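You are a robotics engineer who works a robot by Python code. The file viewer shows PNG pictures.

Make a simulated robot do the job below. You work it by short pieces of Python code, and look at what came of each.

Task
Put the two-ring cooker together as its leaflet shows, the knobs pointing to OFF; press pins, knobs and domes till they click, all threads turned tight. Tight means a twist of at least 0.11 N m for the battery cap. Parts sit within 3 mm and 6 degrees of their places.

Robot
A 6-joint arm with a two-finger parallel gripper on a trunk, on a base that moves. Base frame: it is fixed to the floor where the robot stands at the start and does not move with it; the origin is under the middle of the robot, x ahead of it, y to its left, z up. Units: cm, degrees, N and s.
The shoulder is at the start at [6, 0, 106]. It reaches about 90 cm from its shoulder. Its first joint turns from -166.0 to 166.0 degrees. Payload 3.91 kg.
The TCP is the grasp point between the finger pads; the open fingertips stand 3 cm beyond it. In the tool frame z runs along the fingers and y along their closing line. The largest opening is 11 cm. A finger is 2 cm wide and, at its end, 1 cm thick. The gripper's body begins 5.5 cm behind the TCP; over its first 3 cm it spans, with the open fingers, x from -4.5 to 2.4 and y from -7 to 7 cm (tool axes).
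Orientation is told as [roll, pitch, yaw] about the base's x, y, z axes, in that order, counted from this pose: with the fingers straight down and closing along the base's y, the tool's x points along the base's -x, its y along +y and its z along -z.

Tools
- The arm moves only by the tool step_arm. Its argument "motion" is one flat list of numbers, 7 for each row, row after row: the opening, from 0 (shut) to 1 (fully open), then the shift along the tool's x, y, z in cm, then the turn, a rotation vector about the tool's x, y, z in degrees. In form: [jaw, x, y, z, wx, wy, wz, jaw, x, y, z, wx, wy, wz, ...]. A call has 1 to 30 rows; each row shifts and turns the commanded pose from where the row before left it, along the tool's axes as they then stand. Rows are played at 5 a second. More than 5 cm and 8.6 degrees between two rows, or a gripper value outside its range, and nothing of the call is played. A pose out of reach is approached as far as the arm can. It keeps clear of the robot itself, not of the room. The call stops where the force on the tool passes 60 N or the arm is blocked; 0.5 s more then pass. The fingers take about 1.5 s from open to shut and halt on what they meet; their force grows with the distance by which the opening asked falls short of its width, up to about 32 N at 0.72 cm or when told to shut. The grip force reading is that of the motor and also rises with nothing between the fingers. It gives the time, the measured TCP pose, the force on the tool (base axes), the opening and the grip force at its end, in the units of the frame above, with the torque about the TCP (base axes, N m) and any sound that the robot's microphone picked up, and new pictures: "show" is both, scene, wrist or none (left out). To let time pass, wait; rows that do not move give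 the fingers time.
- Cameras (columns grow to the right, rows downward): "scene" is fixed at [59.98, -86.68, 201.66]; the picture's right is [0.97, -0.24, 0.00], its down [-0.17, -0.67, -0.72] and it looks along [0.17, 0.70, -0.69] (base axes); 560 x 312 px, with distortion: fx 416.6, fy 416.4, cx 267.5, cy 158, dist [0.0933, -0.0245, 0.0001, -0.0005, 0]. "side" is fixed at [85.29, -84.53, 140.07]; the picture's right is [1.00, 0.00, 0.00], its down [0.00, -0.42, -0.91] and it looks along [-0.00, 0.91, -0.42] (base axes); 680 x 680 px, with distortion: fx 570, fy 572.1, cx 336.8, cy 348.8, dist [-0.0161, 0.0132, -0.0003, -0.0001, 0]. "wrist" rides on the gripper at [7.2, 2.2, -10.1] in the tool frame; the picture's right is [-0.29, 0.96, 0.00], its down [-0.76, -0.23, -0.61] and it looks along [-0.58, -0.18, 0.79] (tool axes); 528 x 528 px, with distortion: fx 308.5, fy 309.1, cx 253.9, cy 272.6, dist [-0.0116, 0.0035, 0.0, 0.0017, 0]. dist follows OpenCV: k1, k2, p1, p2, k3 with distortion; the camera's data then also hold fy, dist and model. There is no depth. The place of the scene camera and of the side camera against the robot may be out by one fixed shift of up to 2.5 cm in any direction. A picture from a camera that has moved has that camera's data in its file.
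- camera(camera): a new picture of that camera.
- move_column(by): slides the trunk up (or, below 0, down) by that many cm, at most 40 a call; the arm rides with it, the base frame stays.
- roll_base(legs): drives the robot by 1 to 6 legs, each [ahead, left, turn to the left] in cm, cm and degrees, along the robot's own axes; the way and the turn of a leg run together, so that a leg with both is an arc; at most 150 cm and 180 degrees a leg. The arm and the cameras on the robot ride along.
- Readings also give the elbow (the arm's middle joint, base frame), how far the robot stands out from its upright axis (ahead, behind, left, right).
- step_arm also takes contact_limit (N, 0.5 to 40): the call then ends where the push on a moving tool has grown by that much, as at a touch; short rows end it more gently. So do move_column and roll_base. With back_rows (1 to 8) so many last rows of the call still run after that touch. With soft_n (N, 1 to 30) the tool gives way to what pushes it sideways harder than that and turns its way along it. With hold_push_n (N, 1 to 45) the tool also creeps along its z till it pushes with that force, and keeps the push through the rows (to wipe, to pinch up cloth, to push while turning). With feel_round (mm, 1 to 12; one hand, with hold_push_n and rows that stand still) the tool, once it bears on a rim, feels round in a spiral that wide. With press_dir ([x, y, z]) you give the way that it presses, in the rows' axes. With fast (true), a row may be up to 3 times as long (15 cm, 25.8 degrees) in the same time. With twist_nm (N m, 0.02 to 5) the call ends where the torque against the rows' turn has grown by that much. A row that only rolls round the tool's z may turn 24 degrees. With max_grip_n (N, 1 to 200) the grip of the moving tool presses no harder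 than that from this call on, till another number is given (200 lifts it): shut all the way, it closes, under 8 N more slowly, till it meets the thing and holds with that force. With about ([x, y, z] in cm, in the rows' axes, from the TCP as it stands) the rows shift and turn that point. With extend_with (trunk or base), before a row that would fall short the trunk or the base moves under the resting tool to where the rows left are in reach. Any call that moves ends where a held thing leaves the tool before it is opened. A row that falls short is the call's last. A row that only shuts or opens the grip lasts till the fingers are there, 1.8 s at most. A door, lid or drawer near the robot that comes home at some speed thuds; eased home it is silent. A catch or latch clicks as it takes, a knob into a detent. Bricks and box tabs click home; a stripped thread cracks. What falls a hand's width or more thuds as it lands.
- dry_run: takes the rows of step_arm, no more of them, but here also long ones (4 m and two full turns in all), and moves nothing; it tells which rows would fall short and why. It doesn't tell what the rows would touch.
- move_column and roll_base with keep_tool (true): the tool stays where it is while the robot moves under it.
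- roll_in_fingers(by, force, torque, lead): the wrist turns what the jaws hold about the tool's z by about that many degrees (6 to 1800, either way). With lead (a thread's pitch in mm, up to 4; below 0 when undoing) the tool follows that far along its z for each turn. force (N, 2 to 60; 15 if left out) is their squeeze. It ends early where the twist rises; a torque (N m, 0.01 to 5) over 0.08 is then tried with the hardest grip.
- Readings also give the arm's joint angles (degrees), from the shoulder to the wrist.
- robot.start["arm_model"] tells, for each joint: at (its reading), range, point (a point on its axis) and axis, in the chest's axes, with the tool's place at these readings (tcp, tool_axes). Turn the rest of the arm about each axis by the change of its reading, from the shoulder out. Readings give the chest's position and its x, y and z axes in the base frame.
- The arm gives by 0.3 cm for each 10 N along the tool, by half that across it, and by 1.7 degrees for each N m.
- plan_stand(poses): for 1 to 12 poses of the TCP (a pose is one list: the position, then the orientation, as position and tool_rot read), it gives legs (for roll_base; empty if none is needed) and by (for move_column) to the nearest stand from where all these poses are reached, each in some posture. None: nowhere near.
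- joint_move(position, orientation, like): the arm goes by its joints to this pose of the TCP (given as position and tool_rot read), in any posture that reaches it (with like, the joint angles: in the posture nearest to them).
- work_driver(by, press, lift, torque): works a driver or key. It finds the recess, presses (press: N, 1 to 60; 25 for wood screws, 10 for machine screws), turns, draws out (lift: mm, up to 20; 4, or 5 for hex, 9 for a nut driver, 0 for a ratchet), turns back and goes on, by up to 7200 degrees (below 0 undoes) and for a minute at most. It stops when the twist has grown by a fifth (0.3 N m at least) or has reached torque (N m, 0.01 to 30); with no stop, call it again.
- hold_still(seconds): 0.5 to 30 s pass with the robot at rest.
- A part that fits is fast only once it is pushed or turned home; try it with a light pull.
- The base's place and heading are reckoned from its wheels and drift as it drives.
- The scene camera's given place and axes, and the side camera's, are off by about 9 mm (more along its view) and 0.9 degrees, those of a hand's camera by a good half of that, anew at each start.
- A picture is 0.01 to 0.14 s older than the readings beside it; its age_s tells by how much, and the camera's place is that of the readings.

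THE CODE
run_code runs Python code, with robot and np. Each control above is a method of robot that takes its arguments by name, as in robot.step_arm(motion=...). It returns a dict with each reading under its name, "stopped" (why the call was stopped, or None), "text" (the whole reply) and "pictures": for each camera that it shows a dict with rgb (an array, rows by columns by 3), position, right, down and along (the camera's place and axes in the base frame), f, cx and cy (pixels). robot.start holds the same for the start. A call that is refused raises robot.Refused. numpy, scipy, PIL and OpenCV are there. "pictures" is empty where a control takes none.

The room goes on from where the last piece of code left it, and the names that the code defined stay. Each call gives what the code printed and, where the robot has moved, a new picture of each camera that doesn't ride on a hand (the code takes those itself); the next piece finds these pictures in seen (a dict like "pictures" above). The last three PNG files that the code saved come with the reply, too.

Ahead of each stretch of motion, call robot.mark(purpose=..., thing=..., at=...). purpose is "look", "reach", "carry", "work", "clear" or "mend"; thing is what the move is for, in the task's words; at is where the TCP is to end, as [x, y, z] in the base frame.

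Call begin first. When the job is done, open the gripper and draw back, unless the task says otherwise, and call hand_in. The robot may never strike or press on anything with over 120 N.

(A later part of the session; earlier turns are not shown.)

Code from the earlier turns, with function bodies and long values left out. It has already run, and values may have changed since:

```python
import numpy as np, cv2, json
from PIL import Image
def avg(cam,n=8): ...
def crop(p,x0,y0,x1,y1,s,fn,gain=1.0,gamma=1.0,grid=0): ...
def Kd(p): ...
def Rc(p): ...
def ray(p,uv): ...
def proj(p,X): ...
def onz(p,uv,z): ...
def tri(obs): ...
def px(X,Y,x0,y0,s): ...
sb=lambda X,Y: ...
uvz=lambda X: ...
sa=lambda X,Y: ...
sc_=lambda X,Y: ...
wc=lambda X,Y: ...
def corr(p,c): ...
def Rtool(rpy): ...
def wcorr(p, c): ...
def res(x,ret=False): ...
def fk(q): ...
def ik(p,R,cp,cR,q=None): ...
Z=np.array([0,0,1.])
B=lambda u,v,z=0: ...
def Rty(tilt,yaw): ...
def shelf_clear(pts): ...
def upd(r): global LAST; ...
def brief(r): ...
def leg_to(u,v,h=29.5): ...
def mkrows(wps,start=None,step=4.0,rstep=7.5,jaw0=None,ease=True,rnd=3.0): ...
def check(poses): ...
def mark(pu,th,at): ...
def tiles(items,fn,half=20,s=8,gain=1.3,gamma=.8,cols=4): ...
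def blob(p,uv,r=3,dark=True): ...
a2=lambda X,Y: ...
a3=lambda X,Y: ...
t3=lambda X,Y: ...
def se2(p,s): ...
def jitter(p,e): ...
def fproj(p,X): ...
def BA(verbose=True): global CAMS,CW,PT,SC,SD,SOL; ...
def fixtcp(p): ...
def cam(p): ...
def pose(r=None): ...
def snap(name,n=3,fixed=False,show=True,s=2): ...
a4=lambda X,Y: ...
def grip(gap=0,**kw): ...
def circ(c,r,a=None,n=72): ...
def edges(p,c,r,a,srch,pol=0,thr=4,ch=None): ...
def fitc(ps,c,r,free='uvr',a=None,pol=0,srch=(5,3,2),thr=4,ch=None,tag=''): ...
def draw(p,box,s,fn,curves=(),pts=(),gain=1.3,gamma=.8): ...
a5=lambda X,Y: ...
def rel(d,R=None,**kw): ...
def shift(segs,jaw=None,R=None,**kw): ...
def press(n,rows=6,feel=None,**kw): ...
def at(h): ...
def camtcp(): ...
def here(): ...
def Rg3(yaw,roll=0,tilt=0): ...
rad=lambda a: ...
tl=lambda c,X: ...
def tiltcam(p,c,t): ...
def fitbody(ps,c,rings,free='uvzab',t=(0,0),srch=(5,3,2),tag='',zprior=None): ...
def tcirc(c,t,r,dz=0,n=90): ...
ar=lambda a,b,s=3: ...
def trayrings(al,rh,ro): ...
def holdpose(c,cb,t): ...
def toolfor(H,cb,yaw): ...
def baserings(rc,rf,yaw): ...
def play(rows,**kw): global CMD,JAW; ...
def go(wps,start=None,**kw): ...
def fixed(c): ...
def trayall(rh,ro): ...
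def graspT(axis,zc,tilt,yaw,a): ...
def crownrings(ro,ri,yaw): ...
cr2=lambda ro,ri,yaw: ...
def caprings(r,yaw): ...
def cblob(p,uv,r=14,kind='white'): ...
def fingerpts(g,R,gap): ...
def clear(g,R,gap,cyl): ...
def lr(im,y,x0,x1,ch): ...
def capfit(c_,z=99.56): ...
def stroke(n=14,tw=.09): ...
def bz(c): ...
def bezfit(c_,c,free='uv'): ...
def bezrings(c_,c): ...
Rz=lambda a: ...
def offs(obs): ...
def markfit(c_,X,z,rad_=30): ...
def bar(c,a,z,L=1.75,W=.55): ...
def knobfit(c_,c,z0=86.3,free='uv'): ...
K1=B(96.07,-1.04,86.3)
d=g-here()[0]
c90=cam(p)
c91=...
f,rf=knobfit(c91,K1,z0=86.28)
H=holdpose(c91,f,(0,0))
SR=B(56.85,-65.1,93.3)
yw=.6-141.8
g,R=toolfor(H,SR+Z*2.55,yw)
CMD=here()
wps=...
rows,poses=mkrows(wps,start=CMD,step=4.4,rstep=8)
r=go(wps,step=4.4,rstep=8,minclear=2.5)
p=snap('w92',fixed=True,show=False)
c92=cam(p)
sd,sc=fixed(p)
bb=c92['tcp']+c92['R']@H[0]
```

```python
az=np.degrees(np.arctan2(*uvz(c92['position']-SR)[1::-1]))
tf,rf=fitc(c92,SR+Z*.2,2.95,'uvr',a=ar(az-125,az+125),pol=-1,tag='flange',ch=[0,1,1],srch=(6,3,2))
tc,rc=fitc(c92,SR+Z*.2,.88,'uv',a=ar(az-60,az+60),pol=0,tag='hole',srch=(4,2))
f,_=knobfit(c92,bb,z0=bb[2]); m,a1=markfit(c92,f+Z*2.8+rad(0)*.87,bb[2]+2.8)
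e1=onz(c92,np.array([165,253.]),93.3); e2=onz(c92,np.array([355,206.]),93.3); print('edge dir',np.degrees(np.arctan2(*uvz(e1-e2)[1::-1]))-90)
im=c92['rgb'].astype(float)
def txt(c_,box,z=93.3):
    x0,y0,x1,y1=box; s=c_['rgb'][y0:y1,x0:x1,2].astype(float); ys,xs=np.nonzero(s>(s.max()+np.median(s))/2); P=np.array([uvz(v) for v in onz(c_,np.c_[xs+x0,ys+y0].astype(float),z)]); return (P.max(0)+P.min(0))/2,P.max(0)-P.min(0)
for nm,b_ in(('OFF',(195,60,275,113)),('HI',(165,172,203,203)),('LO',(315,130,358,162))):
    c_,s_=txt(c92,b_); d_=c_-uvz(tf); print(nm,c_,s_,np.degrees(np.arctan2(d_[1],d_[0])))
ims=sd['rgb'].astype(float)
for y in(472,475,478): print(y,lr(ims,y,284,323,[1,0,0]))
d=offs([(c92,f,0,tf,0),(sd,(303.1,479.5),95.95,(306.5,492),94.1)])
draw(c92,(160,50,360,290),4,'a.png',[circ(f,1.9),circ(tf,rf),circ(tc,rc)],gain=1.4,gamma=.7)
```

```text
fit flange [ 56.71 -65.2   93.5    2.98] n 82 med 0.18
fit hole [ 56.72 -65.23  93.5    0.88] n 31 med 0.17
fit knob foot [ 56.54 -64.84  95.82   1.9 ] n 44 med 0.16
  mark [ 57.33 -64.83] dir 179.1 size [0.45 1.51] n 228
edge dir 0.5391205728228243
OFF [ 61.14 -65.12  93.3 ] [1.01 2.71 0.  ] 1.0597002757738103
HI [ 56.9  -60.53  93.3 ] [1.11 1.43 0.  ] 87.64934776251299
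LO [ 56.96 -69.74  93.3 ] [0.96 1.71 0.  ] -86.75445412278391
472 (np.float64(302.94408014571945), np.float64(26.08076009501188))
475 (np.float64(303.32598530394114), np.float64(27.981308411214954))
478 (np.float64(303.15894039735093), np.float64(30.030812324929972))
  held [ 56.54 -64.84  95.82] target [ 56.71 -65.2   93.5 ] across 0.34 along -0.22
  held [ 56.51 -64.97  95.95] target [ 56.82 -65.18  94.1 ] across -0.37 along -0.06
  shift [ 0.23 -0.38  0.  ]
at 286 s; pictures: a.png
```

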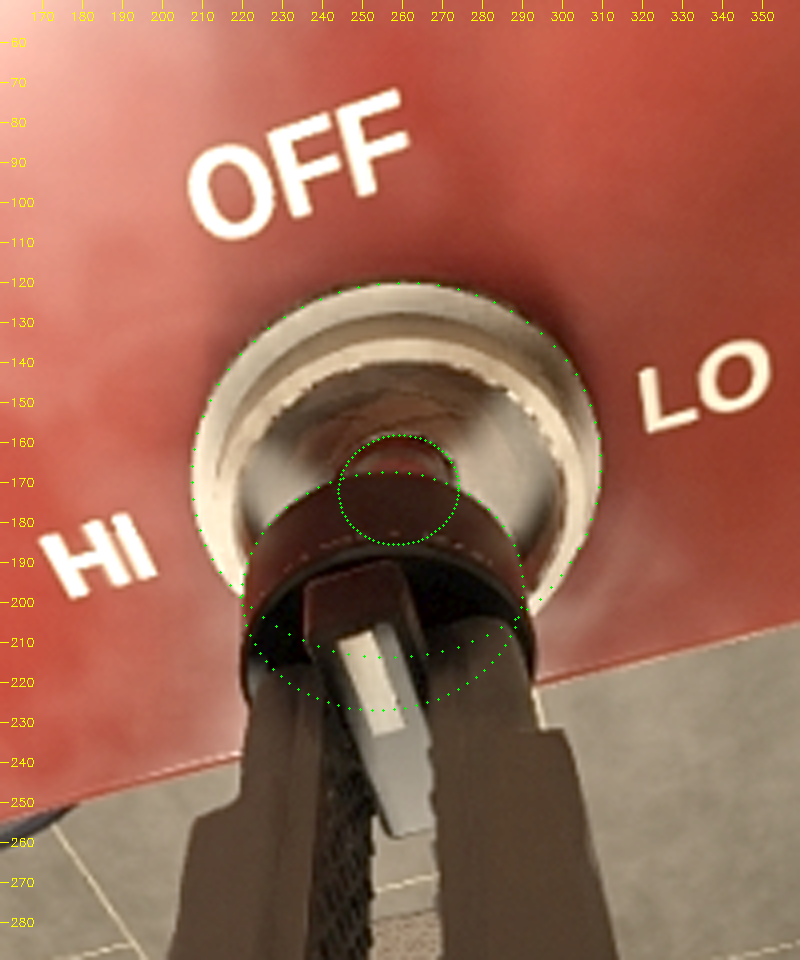

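```python
r=shift([(B(.22,-.38,-.45),2)])
p=snap('w93',fixed=True,show=False); c93=cam(p); sd,sc=fixed(p); print(at(H[0]))
bb=c93['tcp']+c93['R']@H[0]
tf,rf=fitc(c93,tf,2.98,'uv',a=ar(az-115,az+115),pol=-1,tag='flange',ch=[0,1,1],srch=(6,3,2))
tc,rc=fitc(c93,tf,.88,'uv',a=ar(az-50,az+50),pol=0,tag='hole',srch=(3,2))
f,_=knobfit(c93,bb,z0=bb[2])
def edgex(im,y,x0,x1,ch=(1,0,0)):
    s=im[y,x0:x1]@np.array(ch,float); w=np.clip((s-s[-1])/(s[0]-s[-1]),0,1); return x0-.5+w.sum()
ims=sd['rgb'].astype(float)
for y in range(472,486,2): print(y,round(edgex(ims,y,287,294),2),round(edgex(ims,y,318,326),2))
draw(sd,(275,455,340,520),12,'b.png',[circ(bb,1.9)])
draw(c93,(200,110,320,240),7,'a.png',[circ(f,1.9),circ(tf,rf),circ(tc,rc)],gain=1.4,gamma=.7)
```

```text
t 287.0 uvz [ 57.11 -65.23 100.18] rot [0.1, -9.8, -149.6] F [-0.2, 0.1, 0.2] T [0.03, -0.02, 0.02] gap 1.08 gf 32.1 stop None chestz 105.94
   > joints allow a turn about the tool's z of: [50.0, -290.0]
[ 56.95 -65.25  95.36]
fit flange [ 56.77 -65.26  93.5    2.98] n 77 med 0.2
numpy/_core/fromnumeric.py:3860: RuntimeWarning: Mean of empty slice.
  return _methods._mean(a, axis=axis, dtype=dtype,
numpy/_core/_methods.py:144: RuntimeWarning: invalid value encountered in scalar divide
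  ret = ret.dtype.type(ret / rcount)
fit hole [ 56.77 -65.26  93.5    0.88] n 0 med nan
fit knob foot [ 56.92 -65.26  95.39   1.9 ] n 29 med 0.15
472 291.63 322.85
474 290.22 322.95
476 291.67 322.54
478 291.61 322.45
480 291.12 322.27
482 291.66 322.77
484 291.74 323.51
at 287 s; pictures: scene, side, b.png, a.png
```

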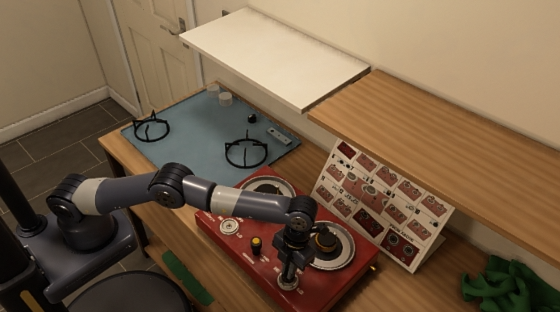

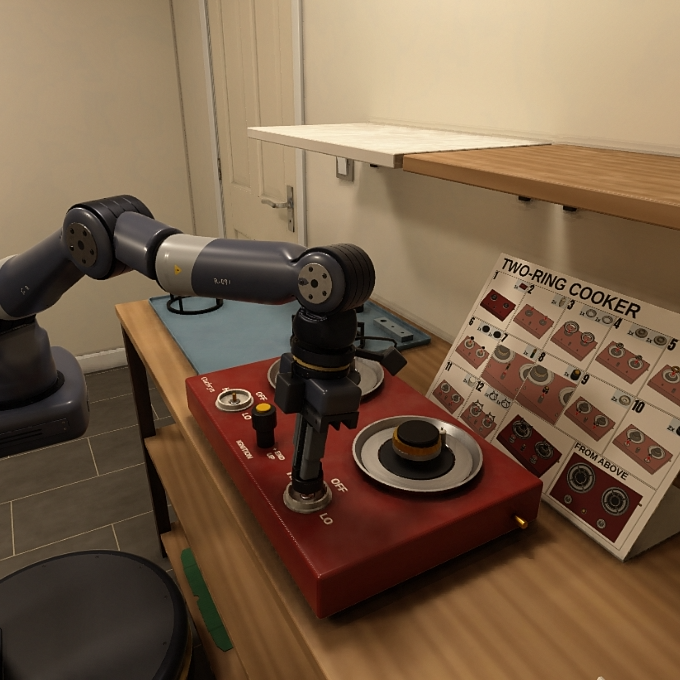

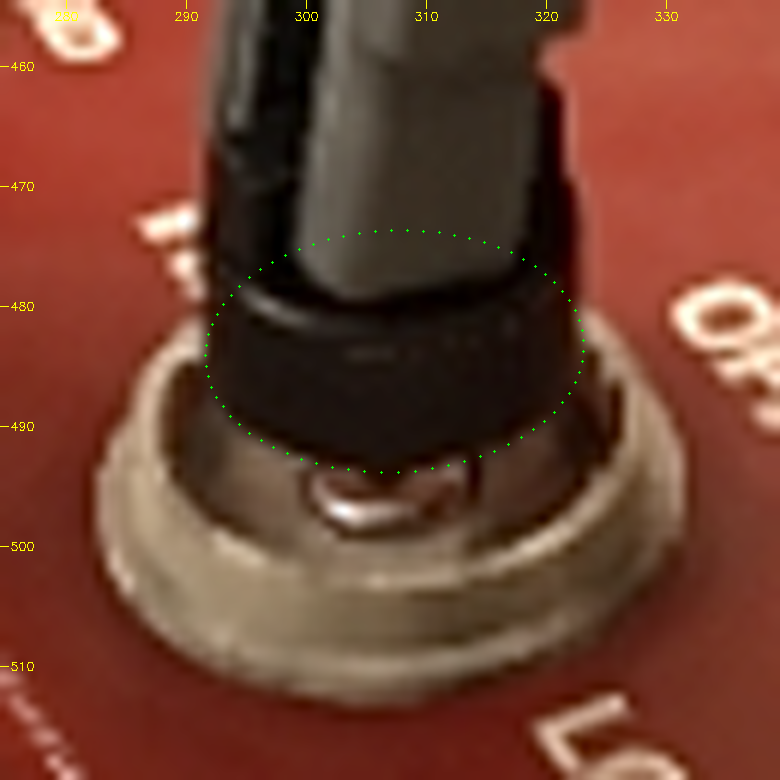

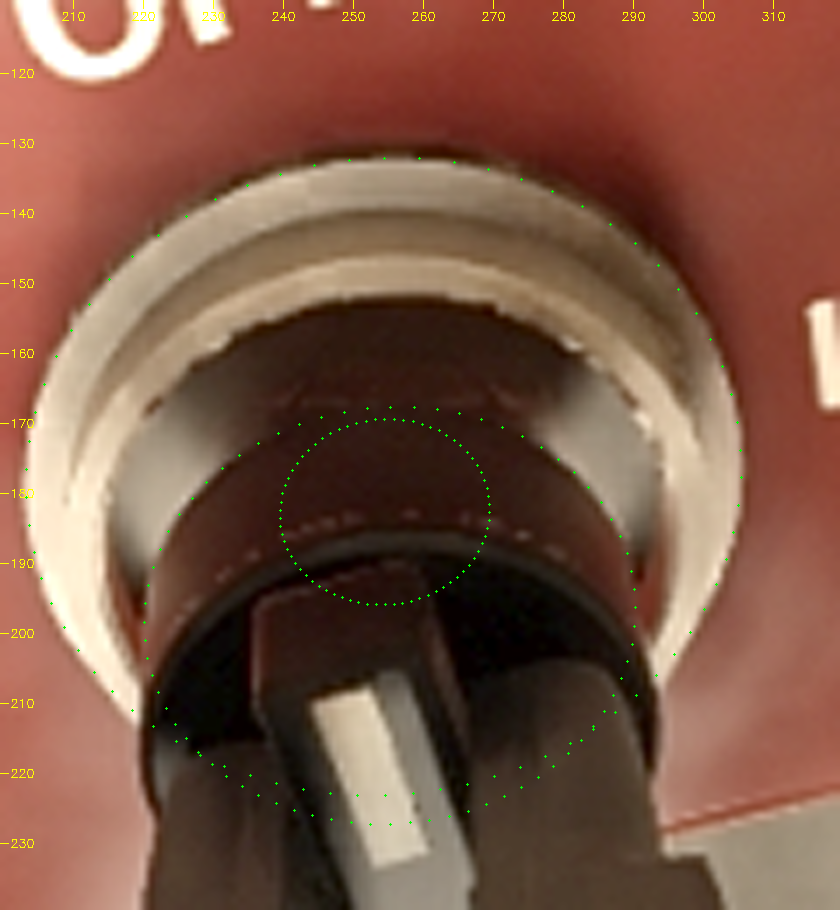

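```python
r=shift([(B(-.13,0,-.05),1),(B(0,0,-1.8),10)],contact_limit=4)
p=snap('w94',fixed=True,show=False); c94=cam(p); sd,sc=fixed(p); print(at(H[0]))
bb=c94['tcp']+c94['R']@H[0]
draw(sd,(275,455,340,520),12,'b.png',[circ(bb,1.9)])
draw(c94,(190,120,320,270),6,'a.png',[circ(bb,1.9)],gain=1.4,gamma=.7)
```

```text
t 288.5 uvz [ 57.06 -65.49  99.91] rot [0.0, -9.8, -149.6] F [-1.0, 0.8, -0.1] T [0.02, 0.02, -0.01] gap 1.08 gf 31.7 stop stopped in row 5: the force on the tool changed by as much as was asked; the commanded pose now lies on the row's line, as far along as the tool got chestz 105.94
   > joints allow a turn about the tool's z of: [50.0, -290.0]
   > stopped in row 5: the force on the tool changed by as much as was asked; the commanded pose now lies on the row's line, as far along as the tool got
[ 56.83 -65.46  95.03]
at 289 s; pictures: scene, side, b.png, a.png
```

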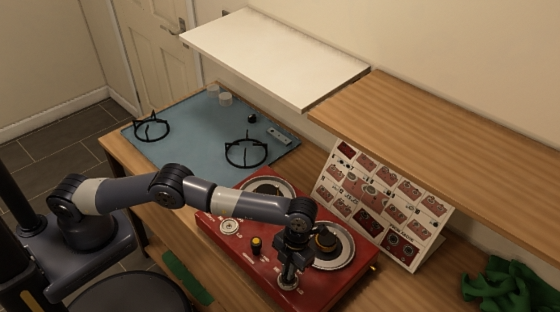

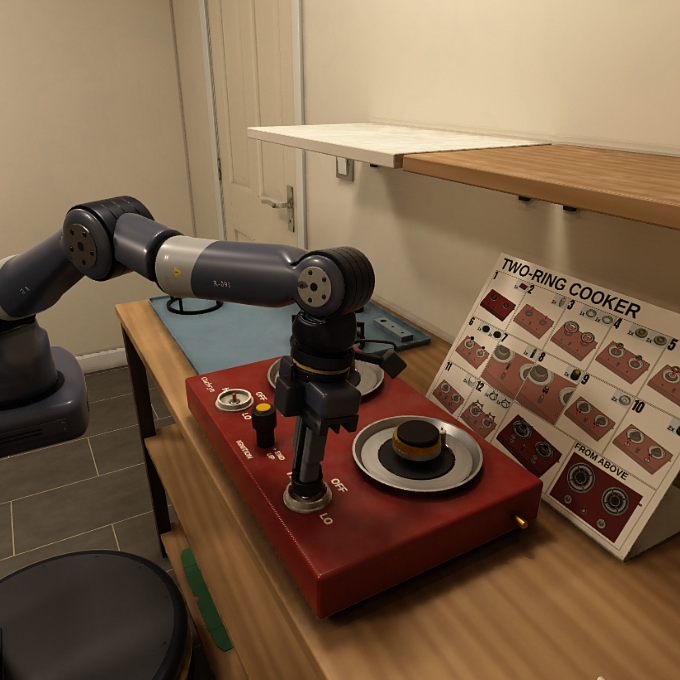

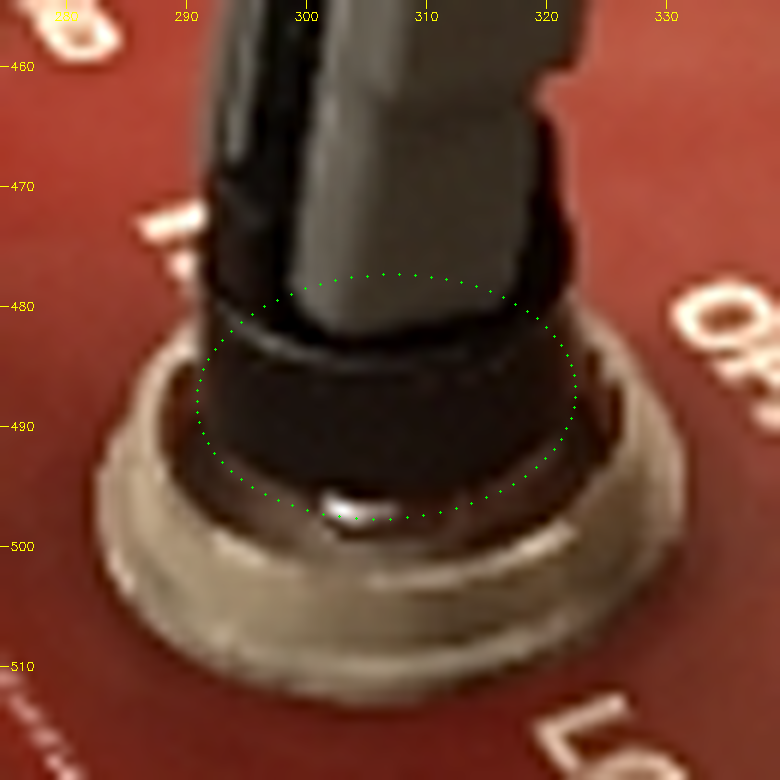

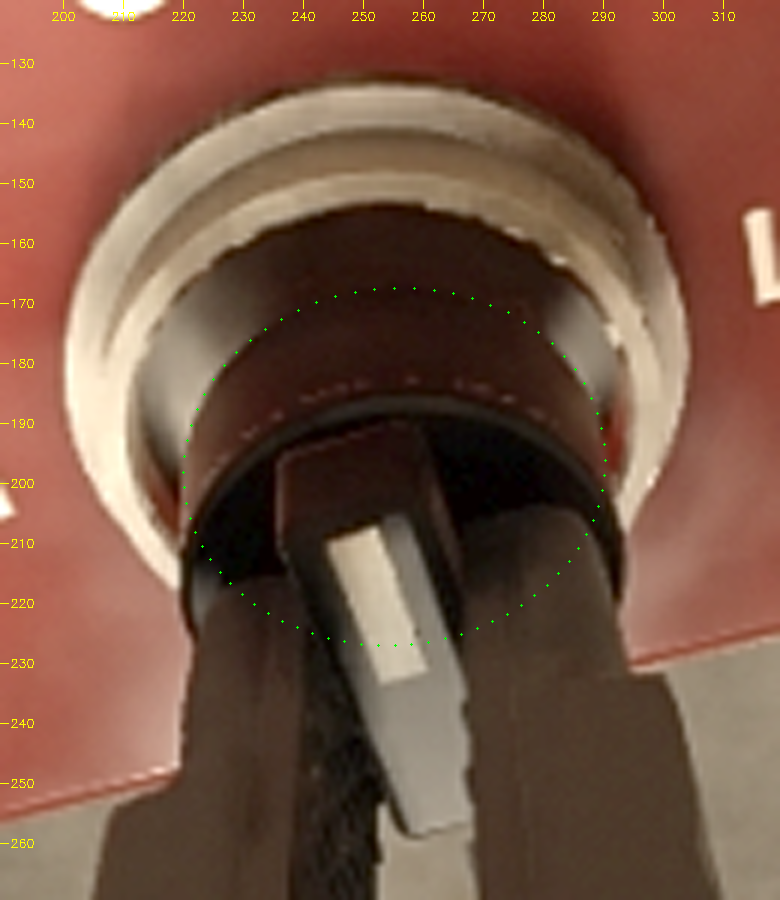

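```python
mark('work','knob',list(here()[0]-Z*1.3))
R=here()[1]
rows=[[0,*(R.T@B(0,.11,0)),0,0,0]]
r=play(rows)
r=press(24,rows=6,feel=3)
print(r['text'][-500:])
p=snap('w95',fixed=True,show=False); c95=cam(p); sd,sc=fixed(p); print(at(H[0]))
bb=c95['tcp']+c95['R']@H[0]
draw(sd,(275,455,340,520),12,'b.png',[circ(bb,1.9)])
draw(c95,(190,120,320,270),6,'a.png',[circ(bb,1.9)],gain=1.4,gamma=.7)
```

```text
t 288.8 uvz [ 57.05 -65.49  99.91] rot [0.0, -9.8, -149.6] F [0.2, 0.6, 0.5] T [0.03, -0.01, 0.01] gap 1.08 gf 32.5 stop None chestz 105.94
   > joints allow a turn about the tool's z of: [50.0, -290.0]
t 291.4 uvz [ 57.04 -65.3   98.82] rot [-0.1, -9.8, -149.6] F [-3.3, 1.7, 2.6] T [0.04, 0.02, -0.02] gap 1.08 gf 31.9 stop stopped in row 6: it sank and bears again, or is held from two sides; the commanded pose is now the measured one chestz 105.92
   > mean force: [-0.32, 0.89, 6.31]
   > joints allow a turn about the tool's z of: [50.0, -290.0]
   > the tool went since the first touch: [0.0, 0.03, -0.08]
   > heard: snap
   > stopped in row 6: it sank and bears again, or is held from two sides; the commanded pose is now the measured one
0.29, 120.73]
joints allow a turn about the tool's z of: [50.0, -290.0]
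the tool went since the first touch: [0.0, 0.03, -0.08]
trunk travel left (down, up): [-50.0, 9.0]
robot x, y, heading: [20.9, 2.92, 30.1]
stands out: [48.4, 29.6, 29.6, 63.6]
chest position: [21.02, 2.8, 105.92]
chest axes: [[0.8639, 0.5037, -0.0004], [-0.5037, 0.8639, 0.0006], [0.0007, -0.0004, 1.0]]
heard: snap
stopped in row 6: it sank and bears again, or is held from two sides; the commanded pose is now the measured one
[ 56.86 -65.3   93.93]
at 291 s; pictures: scene, side, b.png, a.png
```

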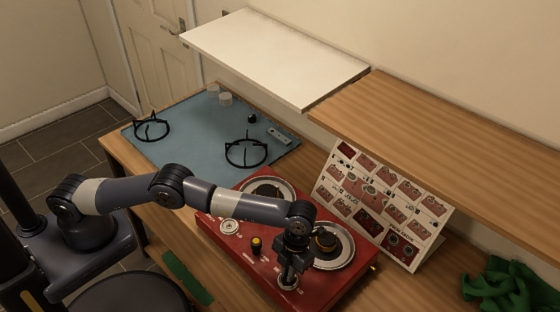

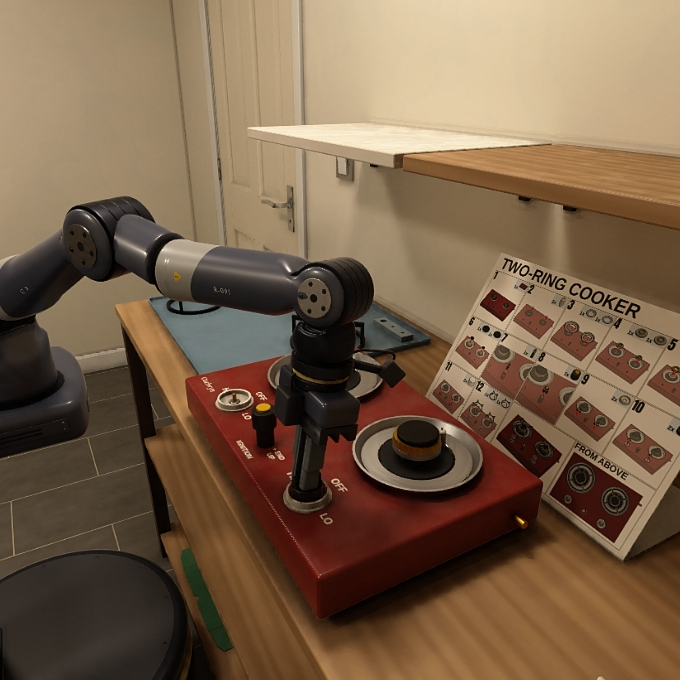

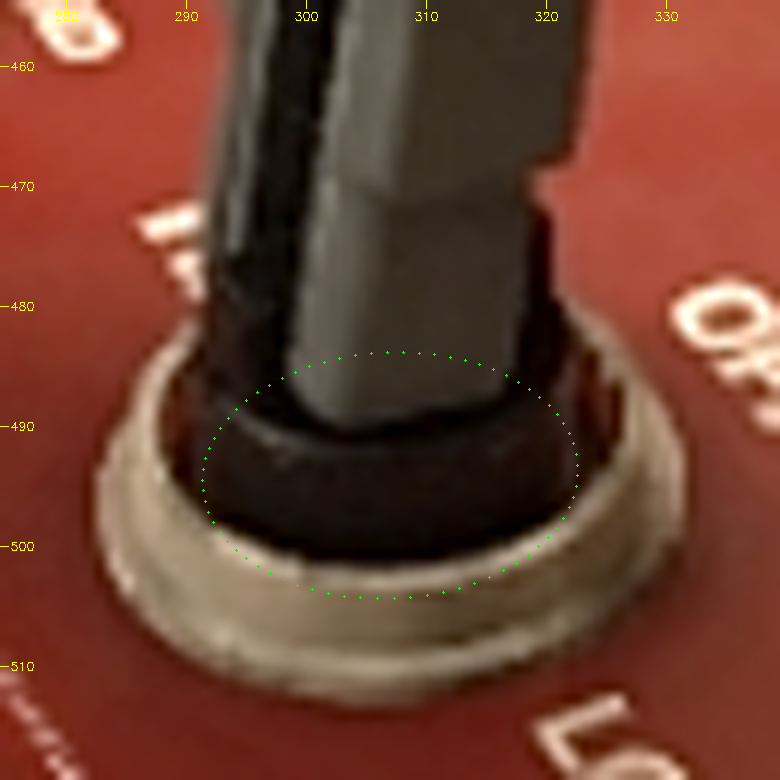

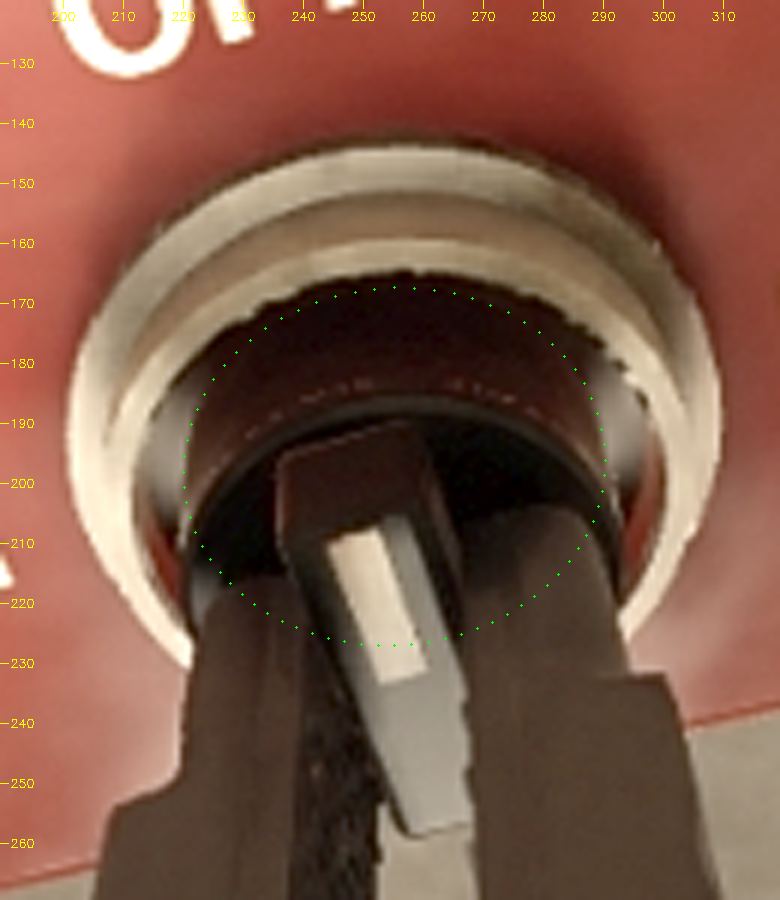

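```python
r=shift([(B(0,0,.22),2),(B(0,0,0),2)]); print(at(H[0]))
```

```text
t 292.2 uvz [ 57.04 -65.3   98.82] rot [-0.1, -9.9, -149.6] F [-3.1, 1.8, -1.7] T [-0.03, 0.02, -0.02] gap 1.08 gf 32.9 stop None chestz 105.94
   > mean force: [-3.67, 2.78, -2.31]
   > joints allow a turn about the tool's z of: [50.0, -290.0]
[ 56.85 -65.31  93.94]
at 292 s; pictures: scene, side
```

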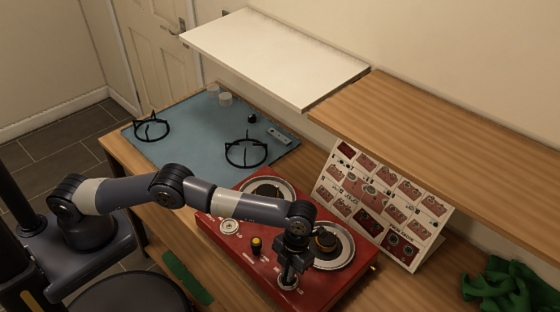

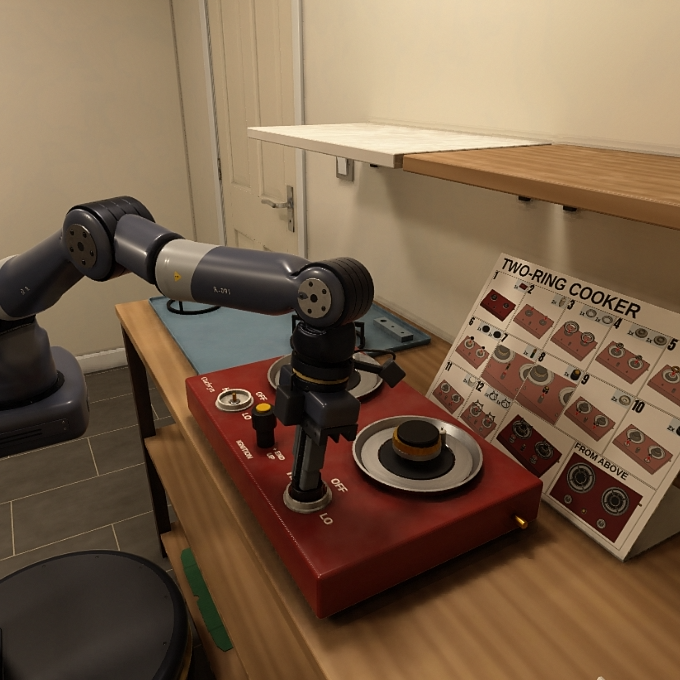

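```python
mark('clear','knob',list(here()[0]+Z*3))
r=grip(3.0)
p=snap('w96',show=False); c96=cam(p)
K2=B(103.05,1.42,86.3)
g,R=graspT(K2,88.08,28,-.2,.45); print(uvz(g))
pre=g-R[:,2]*2.3
CMD=here()
wps=[(CMD[0]+B(0,.3,2.2),None,3.0),(B(59.3,-60.5,102.6),Rg3(-170,0,9.5),3),(B(64,-52,103.5),Rg3(-148,0,10),3),(B(69,-24,102.5),Rg3(-85,0,15),3),(B(84,-1,97.3),Rg3(-28,0,23),3),(pre+B(-3.5,0,1.6),Rg3(-3,0,27.5),3.0),(pre,R,3.0)]
rows=go(wps,dry=True,step=4.4,rstep=8.3,rnd=2)
rows,poses=mkrows(wps,start=CMD,step=4.4,rstep=8.3,rnd=2)
print(np.array([uvz(p_) for p_,R_ in poses]).round(1).tolist())
print(min(clear(p_,R_,3,[(B(56.8,-52.3,0),1.75,99.4)])[0][0] for p_,R_ in poses), min(clear(p_,R_,3,[(B(73,-39.6,0),5.5,97.9)])[0][0] for p_,R_ in poses))
r=robot.dry_run(motion=[float(v) for row in rows for v in row]); print(r['text'])
draw(c96,(190,120,320,270),6,'a.png',[],gain=1.4,gamma=.7)
```

```text
t 293.4 uvz [ 56.89 -65.32  98.82] rot [-0.2, -9.8, -149.6] F [0.2, 0.2, 0.0] T [-0.02, -0.01, 0.01] gap 2.99 gf 0.1 stop None chestz 105.94
   > mean force: [-0.34, 0.66, -0.18]
   > joints allow a turn about the tool's z of: [50.0, -290.0]
[102.04   1.42  91.18]
rows 24 shelf 4.7 ikerr 0.00 minq3 17 q [-7.41 72.19 27.53 -5.02 52.63 10.4 ]
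[[57.0, -64.8, 100.8], [58.9, -61.3, 102.3], [60.7, -58.0, 102.9], [62.4, -54.8, 103.2], [64.0, -51.5, 103.5], [64.7, -47.9, 103.4], [65.4, -44.2, 103.2], [66.0, -40.5, 103.1], [66.7, -36.9, 103.0], [67.4, -33.2, 102.8], [68.0, -29.5, 102.7], [68.7, -25.9, 102.6], [70.1, -22.4, 102.1], [72.2, -19.1, 101.4], [74.4, -15.8, 100.6], [76.5, -12.4, 99.9], [78.7, -9.1, 99.1], [80.9, -5.8, 98.4], [83.0, -2.5, 97.6], [86.3, -0.6, 96.9], [90.6, 0.2, 96.1], [94.8, 0.9, 95.3], [99.0, 1.4, 94.1], [101.0, 1.4, 93.2]]
1.85 1.93
every row is in reach
at 293 s; pictures: scene, side, a.png
```

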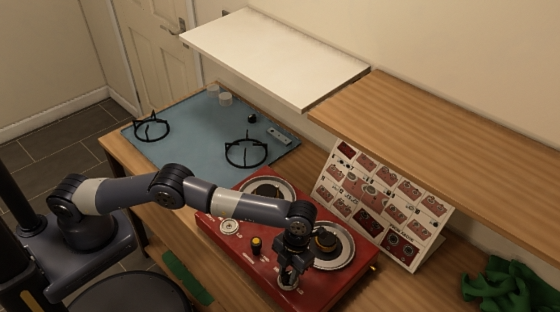

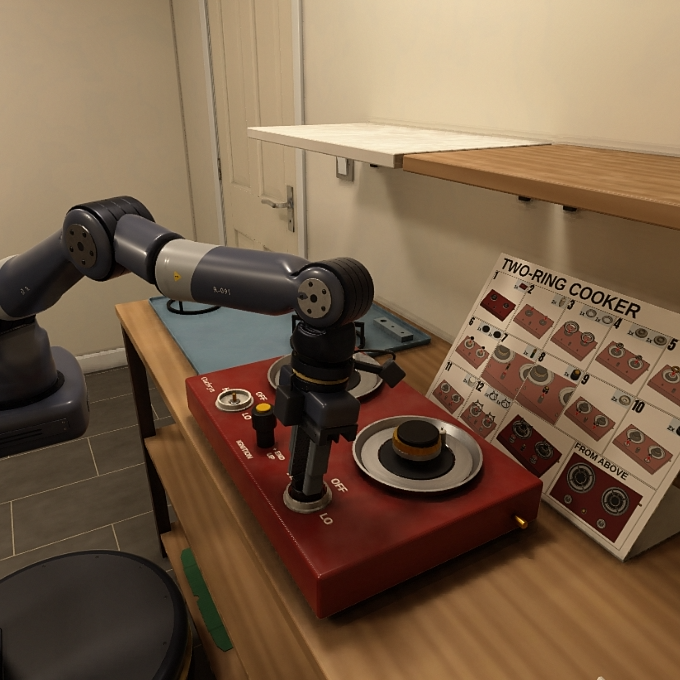

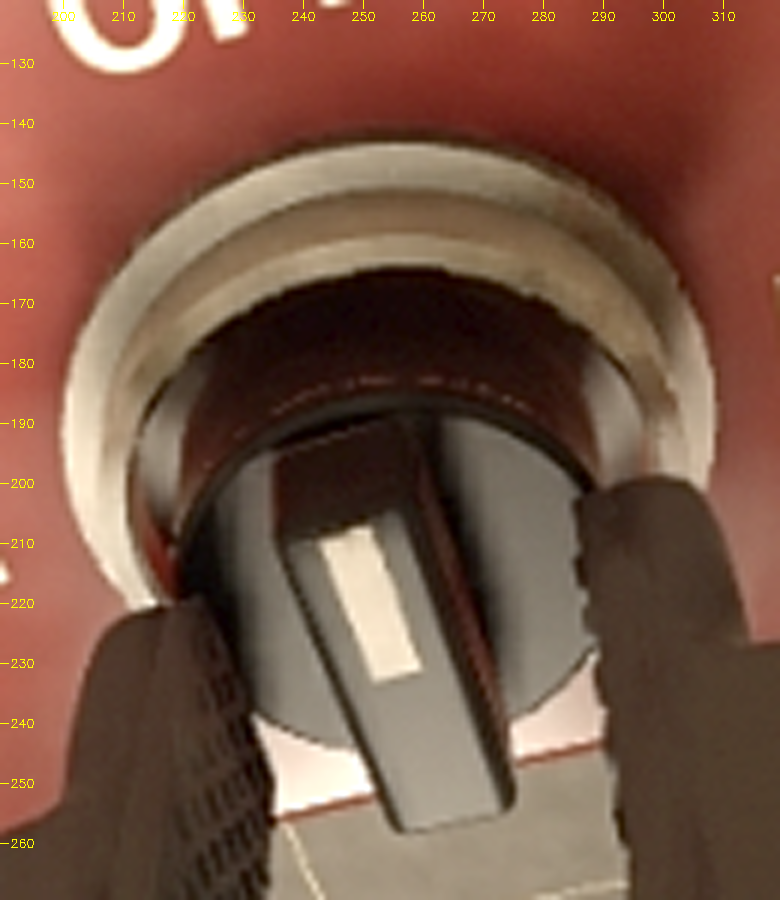

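```python
mark('reach','knob',list(g))
r=go(wps,step=4.4,rstep=8.3,rnd=2)
p=snap('w97',fixed=True,show=False); c97=cam(p); sd,sc=fixed(p)
f,rf=knobfit(c97,K2,free='uvr'); m,a=markfit(c97,f+Z*2.8+rad(180)*.87,89.1)
draw(c97,(170,110,350,290),5,'a.png',[circ(f,rf),bar(f,a,89.1),bar(f,a,87.95)],gain=1.7,gamma=.65)
draw(sd,(275,455,350,520),11,'b.png',[])
```

```text
rows 24 shelf 4.7 ikerr 0.00 minq3 17 q [-7.41 72.19 27.53 -5.02 52.63 10.4 ]
t 299.3 uvz [101.26   1.2   92.92] rot [-0.1, -28.0, 29.4] F [-0.2, 0.7, 0.3] T [-0.01, 0.01, -0.01] gap 2.99 gf 0.1 stop None chestz 105.93
   > joints allow a turn about the tool's z of: [160.0, -180.0]
   miss [ 0.37 -0.31 -0.26] [-0.1  -0.07  0.01]
fit knob foot [103.1    1.25  86.3    1.89] n 50 med 0.1
  mark [102.36   1.23] dir 179.2 size [0.43 1.48] n 141
at 299 s; pictures: scene, side, a.png, b.png
```

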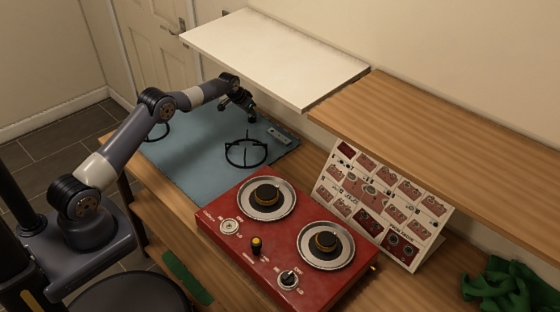

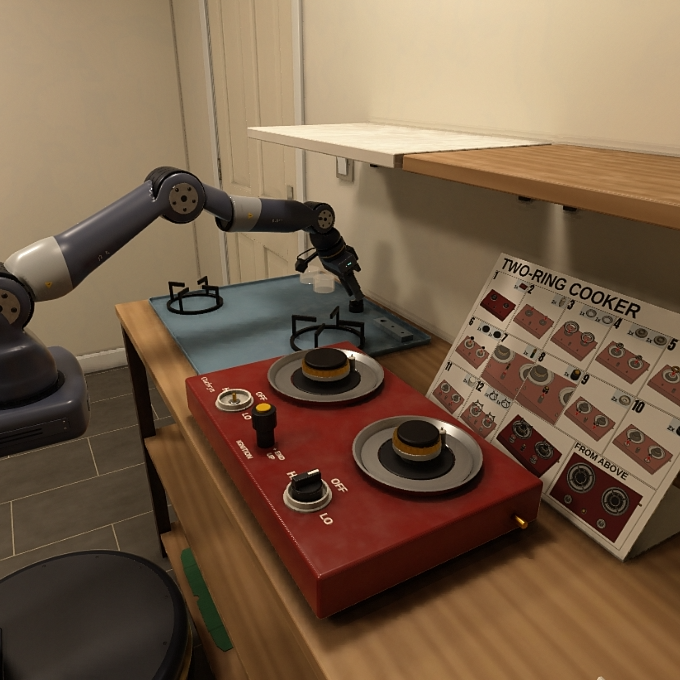

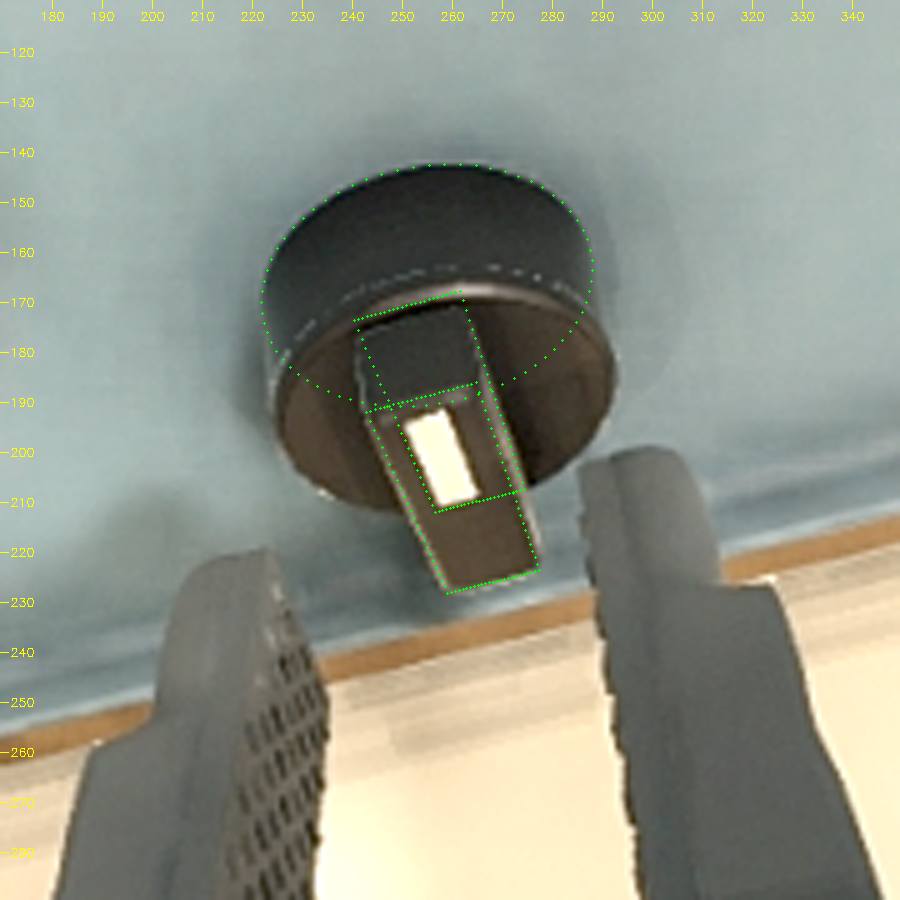

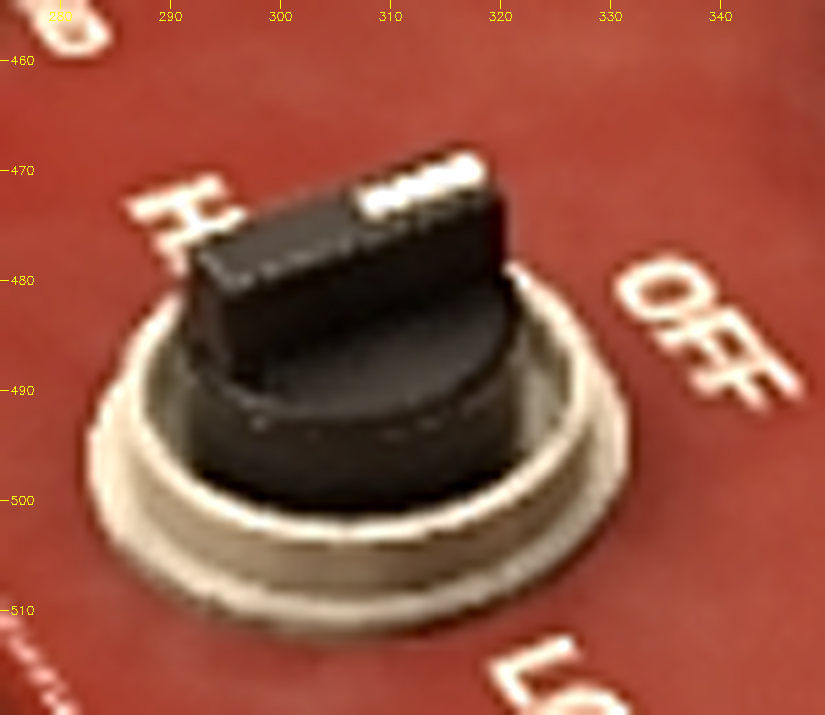

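```python
K2=B(103.12,1.25,86.3)
g,R=graspT(K2,88.06,28,-.2,.45)
d=g-here()[0]; print(uvz(d))
r=shift([(d*[.75,.75,.45],1),(d*[.25,.25,.55],2)],jaw=2.4,contact_limit=4)
p=snap('w98',show=False); c98=cam(p)
f,rf=knobfit(c98,K2,free='uvr'); print(tl(c98,f))
if abs(tl(c98,f)[1])<.3:
    r=grip(0,max_grip_n=200)
    p=snap('w99',show=False); c99=cam(p)
    f,rf=knobfit(c99,K2,free='uvr'); print(tl(c99,f))
    a=crop(c98,190,130,330,280,4,'a.png',1.6,.7,10); b=draw(c99,(190,130,330,280),4,'a.png',[circ(f,rf)],gain=1.6,gamma=.7)
    Image.fromarray(np.hstack([a,b])).save('a.png')
    f,rf=knobfit(c99,K2,z0=86.28); m,a1=markfit(c99,f+Z*2.8+rad(180)*.87,89.1); print(tl(c99,f))
```

```text
[ 0.78  0.14 -1.79]
t 300.5 uvz [102.02   1.31  91.16] rot [-0.2, -28.0, 29.4] F [0.0, 0.5, 0.1] T [0.01, 0.0, -0.01] gap 2.38 gf 0.0 stop None chestz 105.94
   > joints allow a turn about the tool's z of: [160.0, -180.0]
fit knob foot [103.12   1.3   86.3    1.9 ] n 50 med 0.12
[1.41 0.14 4.85]
t 301.3 uvz [102.05   1.33  91.19] rot [-0.2, -27.9, 29.3] F [-0.3, -0.4, 0.7] T [0.03, 0.01, -0.01] gap 1.08 gf 31.9 stop None chestz 105.93
   > mean force: [-0.02, 0.24, 0.4]
   > joints allow a turn about the tool's z of: [160.0, -180.0]
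fit knob foot [103.13   1.16  86.3    1.9 ] n 50 med 0.09
[ 1.44 -0.02  4.85]
fit knob foot [103.15   1.16  86.28   1.9 ] n 50 med 0.09
  mark [102.18   1.13] dir 177.7 size [0.42 1.04] n 99
[ 1.44 -0.02  4.88]
at 301 s; pictures: scene, side, a.png
```

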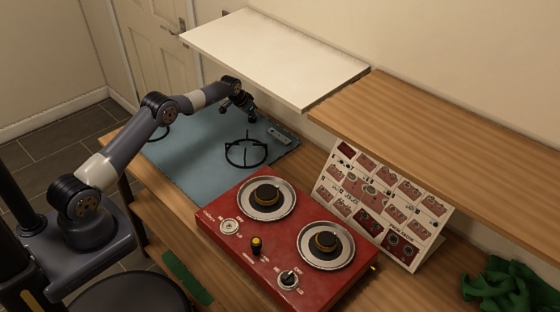

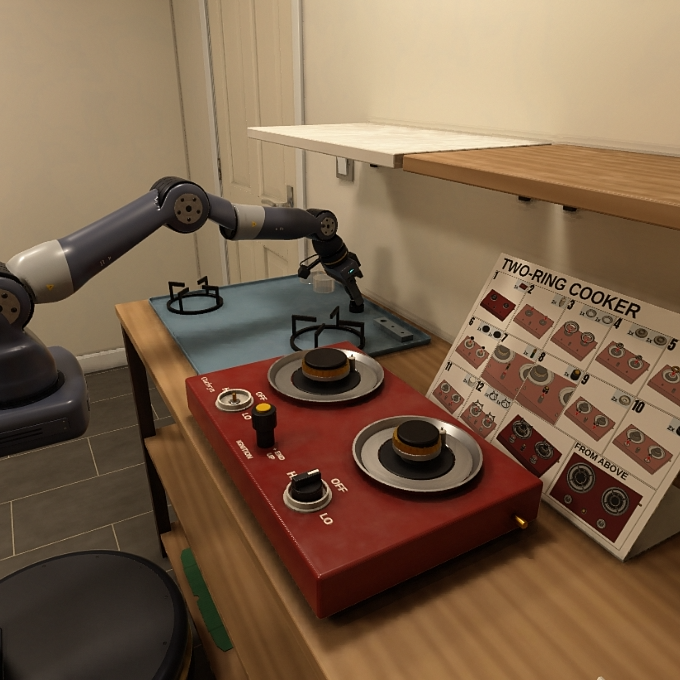

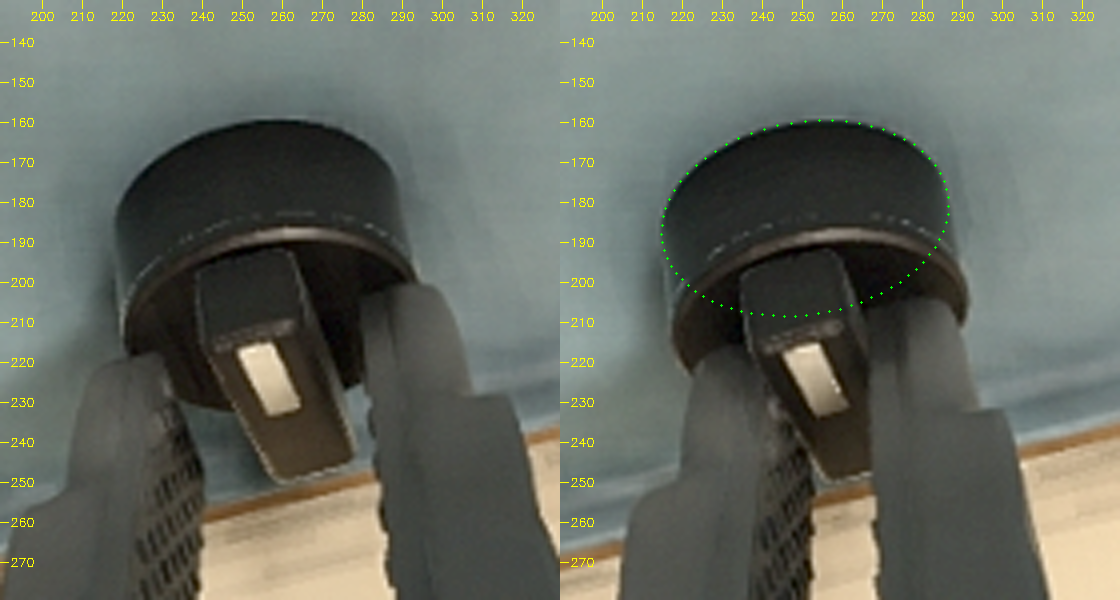

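```python
H=holdpose(c99,f,(0,0))
SL=B(56.66,-39.78,93.3)
yw=-179.2
g,R=toolfor(H,SL+Z*2.55,yw); print(uvz(g))
CMD=here()
wps=[(CMD[0]+B(-1.5,.1,3.2),Rz(-3)@CMD[1],0),(B(80,1,97.8),Rz(-50)@CMD[1],0),(B(64,-20,103),Rz(-120)@CMD[1],0),(g+B(.6,4,1.6),Rz(yw+10)@CMD[1],0),(g,R,0)]
rows=go(wps,dry=True,step=4.4,rstep=8.2)
r=robot.dry_run(motion=[float(v) for row in rows for v in row]); print(r['text'])
rows,poses=mkrows(wps,start=CMD,step=4.4,rstep=8.2)
print(np.array([uvz(p_+R_@H[0]) for p_,R_ in poses]).round(1).tolist())
print(np.array([uvz(p_+R_@np.array([7.2,2.2,-10.1])) for p_,R_ in poses]).round(0).tolist())
```

```text
[ 57.68 -39.81 100.83]
rows 24 shelf 4.9 ikerr 0.00 minq3 26 q [ 38.27  42.98  69.53 -16.64  90.16 145.18]
every row is in reach
[[102.2, 1.3, 88.2], [99.3, 1.1, 89.8], [95.7, 0.9, 90.4], [92.2, 0.7, 91.0], [88.7, 0.6, 91.5], [85.1, 0.4, 92.1], [81.6, 0.1, 92.7], [79.2, -1.7, 93.3], [77.2, -4.1, 93.9], [75.3, -6.5, 94.4], [73.3, -9.0, 95.0], [71.4, -11.4, 95.6], [69.4, -13.7, 96.2], [67.5, -16.1, 96.8], [65.5, -18.4, 97.4], [63.7, -20.8, 97.9], [62.5, -23.2, 97.9], [61.4, -25.6, 97.8], [60.4, -28.1, 97.7], [59.4, -30.5, 97.7], [58.5, -32.9, 97.6], [57.5, -35.4, 97.4], [56.9, -38.3, 96.5], [56.7, -39.8, 95.8]]
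[[90.0, 4.0, 99.0], [88.0, 5.0, 100.0], [85.0, 7.0, 101.0], [82.0, 8.0, 101.0], [80.0, 9.0, 102.0], [77.0, 10.0, 103.0], [75.0, 11.0, 103.0], [74.0, 10.0, 104.0], [74.0, 8.0, 104.0], [74.0, 6.0, 105.0], [73.0, 3.0, 106.0], [73.0, 1.0, 106.0], [73.0, -2.0, 107.0], [73.0, -5.0, 107.0], [72.0, -8.0, 108.0], [72.0, -11.0, 108.0], [72.0, -15.0, 108.0], [72.0, -19.0, 108.0], [72.0, -23.0, 108.0], [71.0, -27.0, 108.0], [71.0, -31.0, 108.0], [70.0, -35.0, 108.0], [69.0, -40.0, 107.0], [69.0, -42.0, 106.0]]
at 301 s; pictures: scene, side
```

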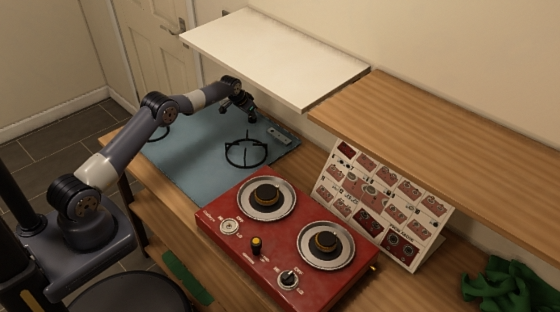

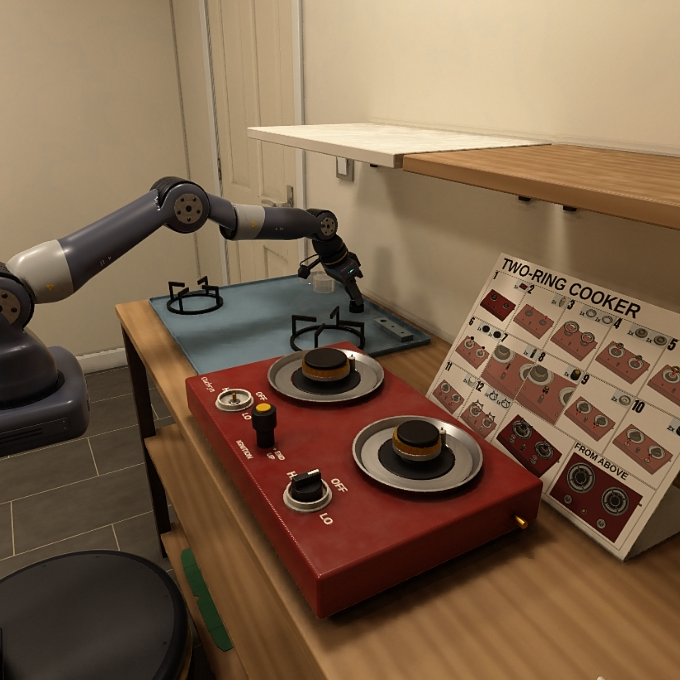

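```python
mark('carry','knob',list(g-Z*2.0))
r=go(wps,step=4.4,rstep=8.2,minclear=2.5)
p=snap('w100',fixed=True,show=False); c100=cam(p); sd,sc=fixed(p); print(at(H[0]))
bb=c100['tcp']+c100['R']@H[0]
az=np.degrees(np.arctan2(*uvz(c100['position']-SL)[1::-1]))
tf,rf=fitc(c100,SL+Z*.2,2.98,'uvr',a=ar(az-115,az+115),pol=-1,tag='flange',ch=[0,1,1],srch=(8,4,2))
f,_=knobfit(c100,bb,z0=bb[2]); print(tl(c100,f))
draw(c100,(160,50,360,270),5,'a.png',[circ(f,1.9),circ(tf,rf),circ(tf,.88)],gain=1.3,gamma=.75)
draw(sd,(205,355,270,420),12,'b.png',[circ(bb,1.9)])
```

```text
rows 24 shelf 4.9 ikerr 0.00 minq3 26 q [ 38.27  42.98  69.53 -16.64  90.16 145.18]
t 307.1 uvz [ 57.39 -39.84 100.86] rot [0.1, -27.7, -150.1] F [0.0, -0.4, 0.5] T [0.03, 0.02, 0.01] gap 1.08 gf 32.1 stop None chestz 105.94
   > joints allow a turn about the tool's z of: [20.0, -310.0]
   miss [-0.3   0.04  0.02] [-0.11 -0.31 -0.07]
[ 56.38 -39.76  95.86]
fit flange [ 56.33 -39.56  93.5    2.99] n 75 med 0.12
fit knob foot [ 56.35 -39.69  95.85   1.9 ] n 42 med 0.13
[ 1.43 -0.02  4.88]
at 307 s; pictures: scene, side, a.png, b.png
```

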